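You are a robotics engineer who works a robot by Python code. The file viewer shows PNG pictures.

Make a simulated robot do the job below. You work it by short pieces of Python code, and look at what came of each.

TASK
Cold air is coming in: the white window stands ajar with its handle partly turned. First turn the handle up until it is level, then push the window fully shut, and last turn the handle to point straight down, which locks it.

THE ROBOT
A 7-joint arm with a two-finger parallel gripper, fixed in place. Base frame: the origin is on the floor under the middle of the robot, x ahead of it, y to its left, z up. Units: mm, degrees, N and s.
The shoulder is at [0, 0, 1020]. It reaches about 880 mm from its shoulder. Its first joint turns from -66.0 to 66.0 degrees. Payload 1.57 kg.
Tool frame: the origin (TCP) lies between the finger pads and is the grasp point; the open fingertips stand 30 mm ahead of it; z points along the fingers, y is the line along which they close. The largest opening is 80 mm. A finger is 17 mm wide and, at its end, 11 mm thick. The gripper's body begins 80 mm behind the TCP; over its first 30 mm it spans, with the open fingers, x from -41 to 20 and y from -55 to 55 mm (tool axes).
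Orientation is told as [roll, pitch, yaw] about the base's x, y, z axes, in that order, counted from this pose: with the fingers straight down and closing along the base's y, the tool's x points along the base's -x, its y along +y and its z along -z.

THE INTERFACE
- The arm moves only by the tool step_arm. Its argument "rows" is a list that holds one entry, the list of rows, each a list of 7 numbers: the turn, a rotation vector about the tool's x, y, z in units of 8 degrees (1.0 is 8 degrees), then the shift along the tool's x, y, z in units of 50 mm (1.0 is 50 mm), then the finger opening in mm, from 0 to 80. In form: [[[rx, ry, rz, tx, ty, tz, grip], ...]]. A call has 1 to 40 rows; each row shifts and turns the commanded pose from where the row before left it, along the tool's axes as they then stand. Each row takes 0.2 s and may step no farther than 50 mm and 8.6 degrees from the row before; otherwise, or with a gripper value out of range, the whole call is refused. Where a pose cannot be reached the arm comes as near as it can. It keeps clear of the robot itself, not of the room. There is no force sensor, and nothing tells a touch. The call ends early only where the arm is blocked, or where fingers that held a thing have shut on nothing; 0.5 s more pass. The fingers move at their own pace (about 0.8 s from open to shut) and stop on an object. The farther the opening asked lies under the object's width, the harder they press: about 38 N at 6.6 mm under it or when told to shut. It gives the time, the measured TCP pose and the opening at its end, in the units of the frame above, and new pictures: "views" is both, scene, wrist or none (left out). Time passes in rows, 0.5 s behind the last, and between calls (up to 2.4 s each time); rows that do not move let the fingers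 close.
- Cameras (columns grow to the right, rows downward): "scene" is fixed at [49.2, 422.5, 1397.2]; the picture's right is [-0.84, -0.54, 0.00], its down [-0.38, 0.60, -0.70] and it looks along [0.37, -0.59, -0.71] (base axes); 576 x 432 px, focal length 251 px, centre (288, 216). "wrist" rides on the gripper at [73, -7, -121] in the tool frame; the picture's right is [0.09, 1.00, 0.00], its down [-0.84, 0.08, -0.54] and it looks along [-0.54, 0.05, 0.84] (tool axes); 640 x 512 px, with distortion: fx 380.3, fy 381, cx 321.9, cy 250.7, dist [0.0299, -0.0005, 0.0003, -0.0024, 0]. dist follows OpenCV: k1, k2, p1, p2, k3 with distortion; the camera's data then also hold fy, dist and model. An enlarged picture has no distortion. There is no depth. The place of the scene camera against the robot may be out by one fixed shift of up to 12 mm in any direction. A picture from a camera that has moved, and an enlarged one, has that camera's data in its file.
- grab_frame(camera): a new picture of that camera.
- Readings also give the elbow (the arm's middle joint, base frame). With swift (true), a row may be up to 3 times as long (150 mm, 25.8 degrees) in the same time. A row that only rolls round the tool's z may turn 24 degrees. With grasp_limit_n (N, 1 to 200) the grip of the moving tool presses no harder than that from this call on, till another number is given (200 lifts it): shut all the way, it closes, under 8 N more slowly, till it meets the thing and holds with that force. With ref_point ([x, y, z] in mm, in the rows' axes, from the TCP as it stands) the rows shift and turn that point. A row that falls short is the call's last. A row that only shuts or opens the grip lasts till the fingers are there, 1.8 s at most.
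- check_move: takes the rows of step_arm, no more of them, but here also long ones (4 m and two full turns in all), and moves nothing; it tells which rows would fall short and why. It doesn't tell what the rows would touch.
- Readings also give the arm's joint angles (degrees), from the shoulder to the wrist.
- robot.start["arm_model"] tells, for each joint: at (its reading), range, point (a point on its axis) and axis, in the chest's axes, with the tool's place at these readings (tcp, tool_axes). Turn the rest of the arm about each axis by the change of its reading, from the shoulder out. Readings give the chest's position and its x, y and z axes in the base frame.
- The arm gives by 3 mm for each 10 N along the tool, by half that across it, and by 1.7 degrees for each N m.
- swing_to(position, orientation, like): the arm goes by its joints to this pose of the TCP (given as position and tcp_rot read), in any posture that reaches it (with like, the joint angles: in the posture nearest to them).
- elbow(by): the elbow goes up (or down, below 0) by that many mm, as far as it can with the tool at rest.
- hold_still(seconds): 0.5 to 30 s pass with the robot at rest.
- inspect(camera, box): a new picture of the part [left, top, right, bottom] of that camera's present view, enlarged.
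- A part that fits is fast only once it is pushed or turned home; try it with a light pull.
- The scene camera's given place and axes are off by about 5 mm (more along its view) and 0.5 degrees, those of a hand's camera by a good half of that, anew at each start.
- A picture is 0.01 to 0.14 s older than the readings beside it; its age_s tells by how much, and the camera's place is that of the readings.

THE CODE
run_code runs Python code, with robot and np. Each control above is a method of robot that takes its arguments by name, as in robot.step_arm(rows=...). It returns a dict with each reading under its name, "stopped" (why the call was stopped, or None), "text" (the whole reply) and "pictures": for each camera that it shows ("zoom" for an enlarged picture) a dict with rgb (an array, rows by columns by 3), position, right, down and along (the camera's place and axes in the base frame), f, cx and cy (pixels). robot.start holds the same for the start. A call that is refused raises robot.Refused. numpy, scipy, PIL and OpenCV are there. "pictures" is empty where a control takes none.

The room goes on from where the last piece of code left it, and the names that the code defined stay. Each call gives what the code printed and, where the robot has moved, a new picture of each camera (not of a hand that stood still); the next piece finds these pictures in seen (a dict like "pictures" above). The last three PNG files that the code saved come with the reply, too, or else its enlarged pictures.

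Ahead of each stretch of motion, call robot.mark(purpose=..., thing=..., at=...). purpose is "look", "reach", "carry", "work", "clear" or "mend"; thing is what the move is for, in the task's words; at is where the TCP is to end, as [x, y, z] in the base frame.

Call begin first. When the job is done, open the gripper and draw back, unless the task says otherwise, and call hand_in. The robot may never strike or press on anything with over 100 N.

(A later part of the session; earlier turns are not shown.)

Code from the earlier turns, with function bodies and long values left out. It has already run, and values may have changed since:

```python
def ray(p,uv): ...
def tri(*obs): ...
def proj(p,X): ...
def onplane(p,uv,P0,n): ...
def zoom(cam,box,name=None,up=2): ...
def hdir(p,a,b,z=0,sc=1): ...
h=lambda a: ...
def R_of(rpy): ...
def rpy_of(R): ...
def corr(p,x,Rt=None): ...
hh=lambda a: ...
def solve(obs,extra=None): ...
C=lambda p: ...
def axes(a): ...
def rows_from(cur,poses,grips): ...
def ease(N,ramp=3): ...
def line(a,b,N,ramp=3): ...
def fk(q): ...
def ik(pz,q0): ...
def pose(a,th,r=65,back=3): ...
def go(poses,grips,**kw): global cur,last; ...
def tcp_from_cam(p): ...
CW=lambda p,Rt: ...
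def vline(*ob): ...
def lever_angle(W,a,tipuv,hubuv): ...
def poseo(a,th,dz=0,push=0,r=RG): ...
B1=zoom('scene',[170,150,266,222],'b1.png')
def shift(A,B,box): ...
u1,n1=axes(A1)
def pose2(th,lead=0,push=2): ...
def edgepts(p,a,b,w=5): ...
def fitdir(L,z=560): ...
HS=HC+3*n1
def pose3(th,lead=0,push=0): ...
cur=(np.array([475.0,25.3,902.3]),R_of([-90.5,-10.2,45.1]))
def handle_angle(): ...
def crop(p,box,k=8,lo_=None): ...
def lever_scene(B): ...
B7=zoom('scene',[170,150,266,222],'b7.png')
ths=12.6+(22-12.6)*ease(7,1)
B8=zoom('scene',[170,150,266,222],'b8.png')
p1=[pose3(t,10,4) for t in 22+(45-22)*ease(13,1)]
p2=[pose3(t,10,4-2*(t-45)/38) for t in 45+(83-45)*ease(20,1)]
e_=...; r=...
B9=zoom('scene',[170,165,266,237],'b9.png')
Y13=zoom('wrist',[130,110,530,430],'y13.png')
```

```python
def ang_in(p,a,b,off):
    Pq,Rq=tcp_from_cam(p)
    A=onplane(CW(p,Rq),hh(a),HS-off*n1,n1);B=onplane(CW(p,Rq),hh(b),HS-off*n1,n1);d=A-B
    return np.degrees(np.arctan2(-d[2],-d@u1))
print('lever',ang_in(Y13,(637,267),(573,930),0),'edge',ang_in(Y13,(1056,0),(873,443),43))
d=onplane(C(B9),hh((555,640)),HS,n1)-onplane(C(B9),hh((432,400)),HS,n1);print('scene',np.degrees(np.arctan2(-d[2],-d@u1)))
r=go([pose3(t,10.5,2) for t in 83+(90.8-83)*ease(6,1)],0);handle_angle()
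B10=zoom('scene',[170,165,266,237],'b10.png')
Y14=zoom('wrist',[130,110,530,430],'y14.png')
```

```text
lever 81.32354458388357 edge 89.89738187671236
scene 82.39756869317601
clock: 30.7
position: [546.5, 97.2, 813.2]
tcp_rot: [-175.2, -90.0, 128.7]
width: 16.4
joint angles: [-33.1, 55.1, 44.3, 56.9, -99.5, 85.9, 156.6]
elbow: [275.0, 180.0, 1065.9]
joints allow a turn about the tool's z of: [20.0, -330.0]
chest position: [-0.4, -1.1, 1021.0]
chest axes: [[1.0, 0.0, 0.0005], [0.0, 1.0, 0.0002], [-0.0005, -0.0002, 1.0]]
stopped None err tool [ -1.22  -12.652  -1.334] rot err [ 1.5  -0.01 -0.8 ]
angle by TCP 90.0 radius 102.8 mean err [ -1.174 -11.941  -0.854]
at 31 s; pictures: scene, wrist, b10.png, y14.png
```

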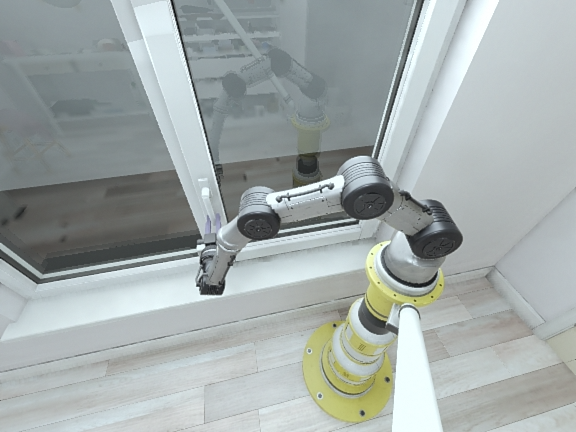

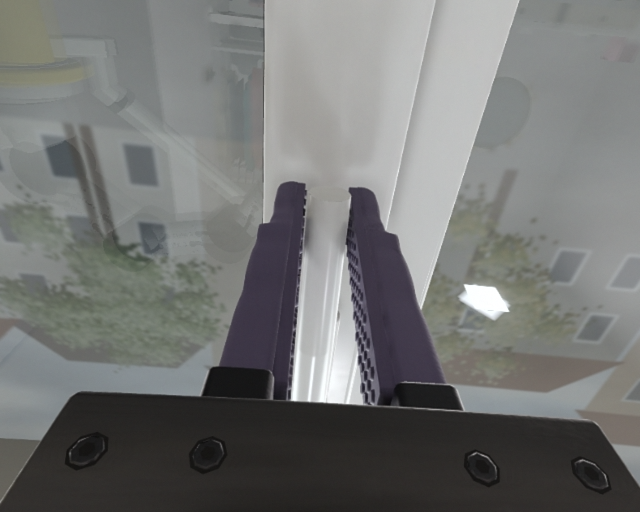

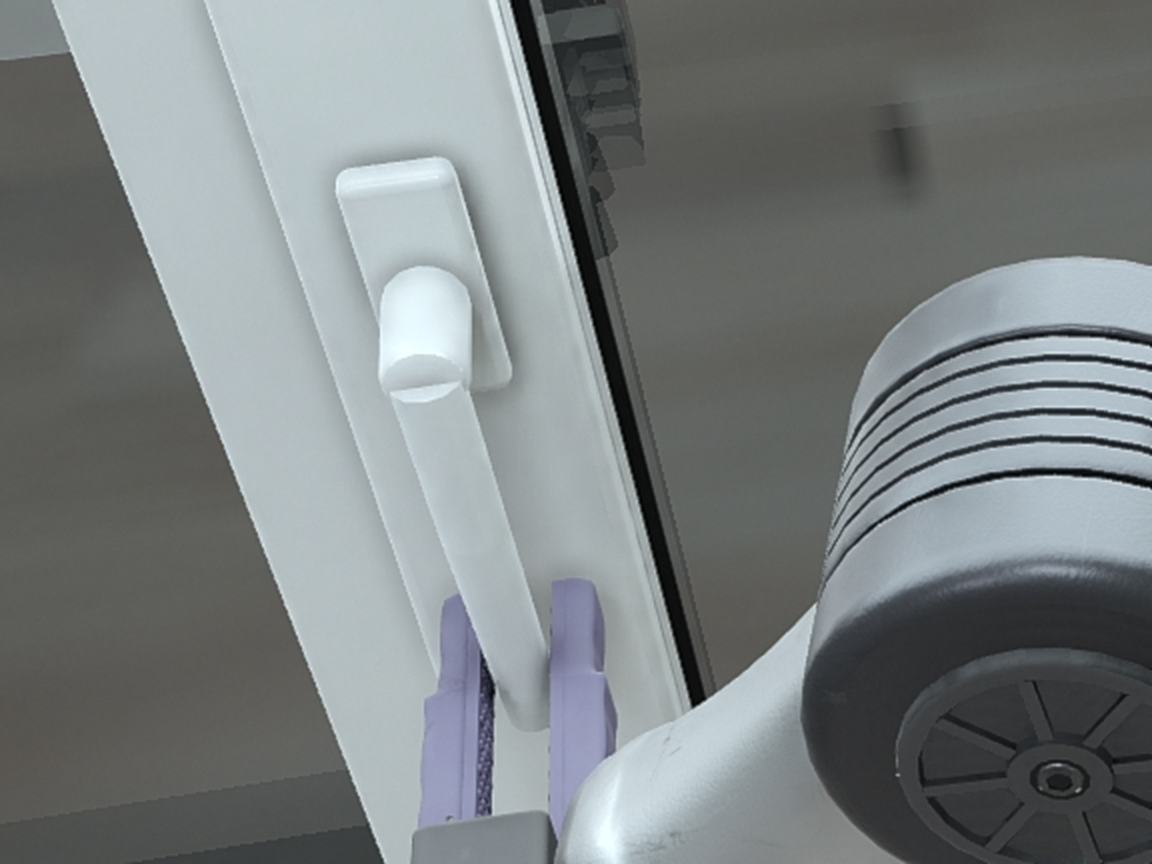

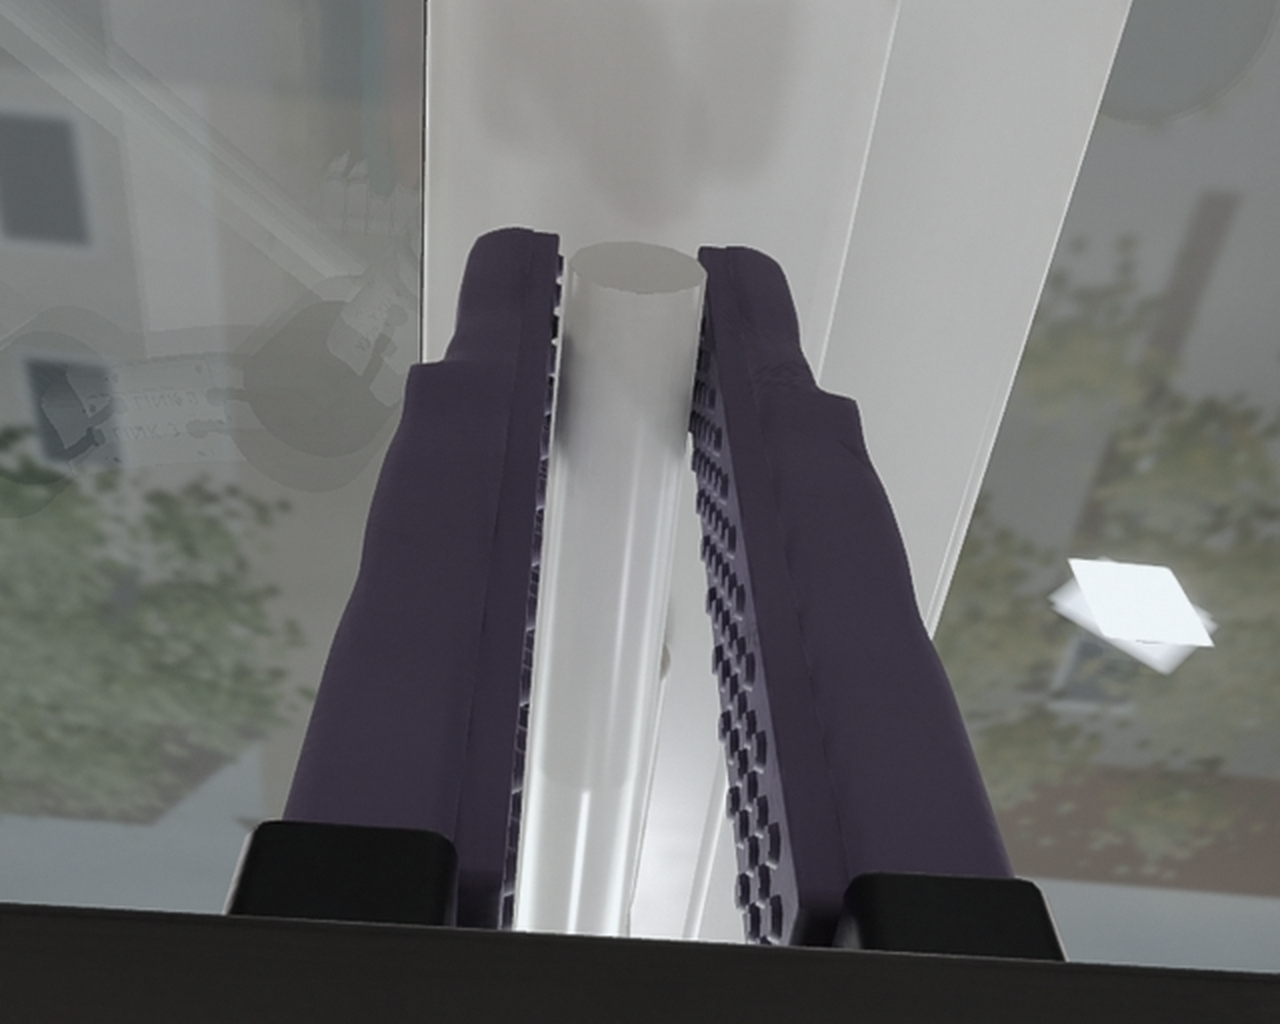

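```python
la=ang_in(Y14,(637,267),(573,930),0);print('lever',la,'edge',ang_in(Y14,(897,0),(820,380),43))
d=onplane(C(B10),hh((508,640)),HS,n1)-onplane(C(B10),hh((428,392)),HS,n1);print('scene',np.degrees(np.arctan2(-d[2],-d@u1)))
if abs(la-90)<1.5:
    a=pose3(90,1.5,0.5);b=pose3(90,0,-110)
    robot.mark(purpose='clear',thing='window handle',at=[float(v) for v in b[0]])
    r=go([pose3(90.4,6,1),a,a]+line(a,b,6,2),[0,0,50]+[50]*6)
    F1=zoom('scene',[170,165,266,237],'f1.png')
    F2=zoom('wrist',[170,60,490,316],'f2.png')
    print(shift(B10,F1,(160,70,240,105)))
```

```text
lever 88.99530222841454 edge 89.35695343119434
scene 89.78901152677285
clock: 33.1
position: [466.8, 175.5, 812.8]
tcp_rot: [152.4, -89.8, 162.5]
width: 49.4
joint angles: [-46.8, 52.7, 47.1, 59.2, -88.2, 90.8, 159.1]
elbow: [220.7, 237.5, 1073.6]
joints allow a turn about the tool's z of: [20.0, -340.0]
chest position: [-0.4, 0.1, 1020.0]
chest axes: [[1.0, 0.0, 0.0], [0.0, 1.0, 0.0], [0.0, 0.0, 1.0]]
stopped None err tool [-0.8   -1.707 -1.057] rot err [ 0.1   -0.177  0.093]
(array([ 0.791, -0.357], dtype=float32), 0.8998415522980759)
at 33 s; pictures: scene, wrist, f1.png, f2.png
```

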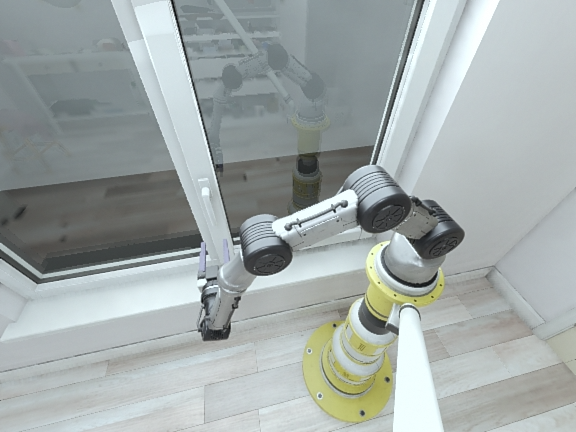

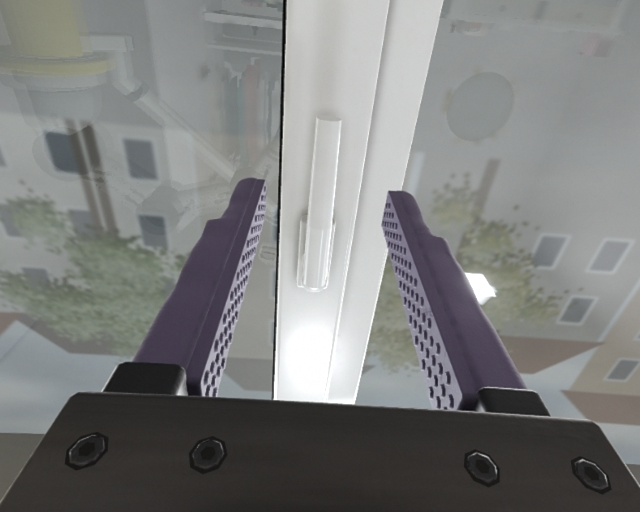

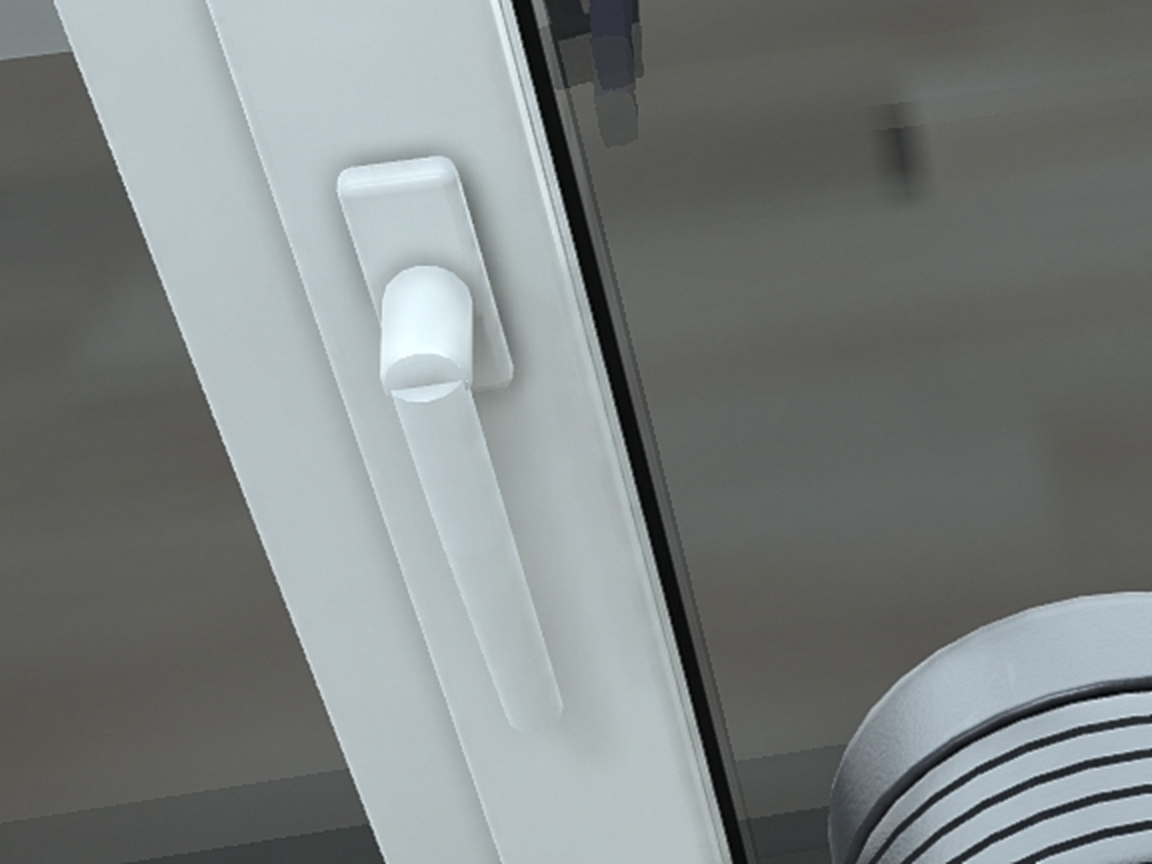

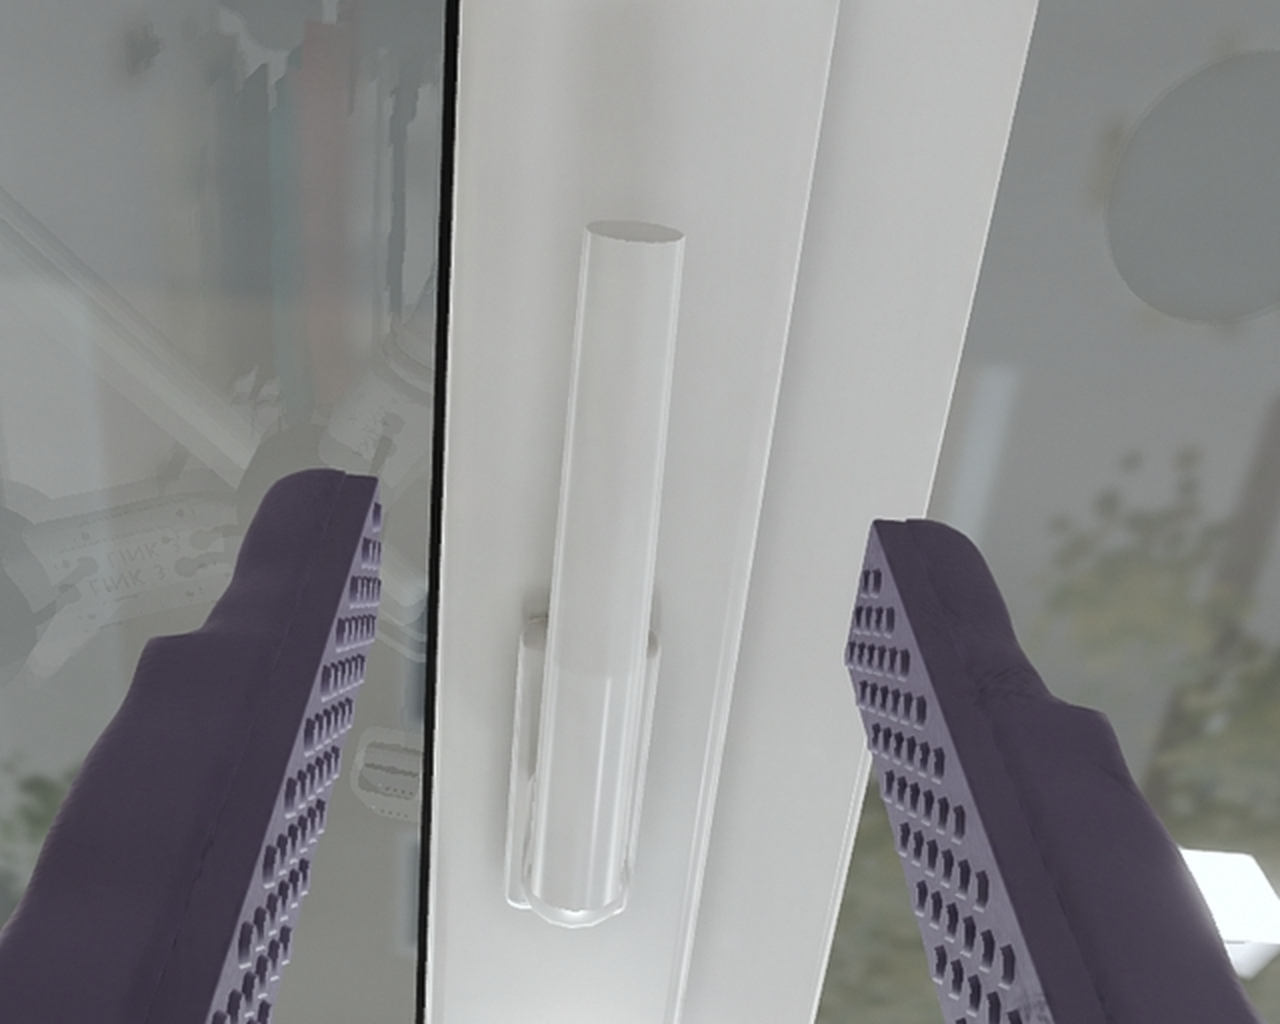

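```python
print('lever',ang_in(F2,(635,231),(576,886),0),'edge',ang_in(F2,(838,0),(680,1020),43))
B=zoom('scene',[170,150,266,222]);print('sash shift from its stop, px (1.3 px/mm)',shift(B1,B,(160,160,240,195))[0])
```

```text
lever 89.3049902120607 edge 89.70409442213187
sash shift from its stop, px (1.3 px/mm) [0.007 0.173]
at 33 s; pictures: 103_zoom.png
```

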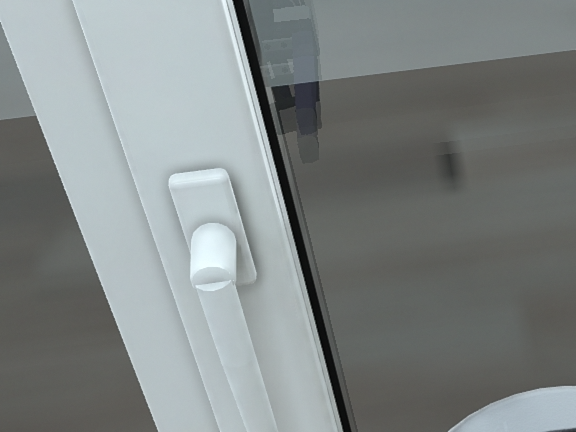

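Request:
hand_in()

```text
Handed in.
```

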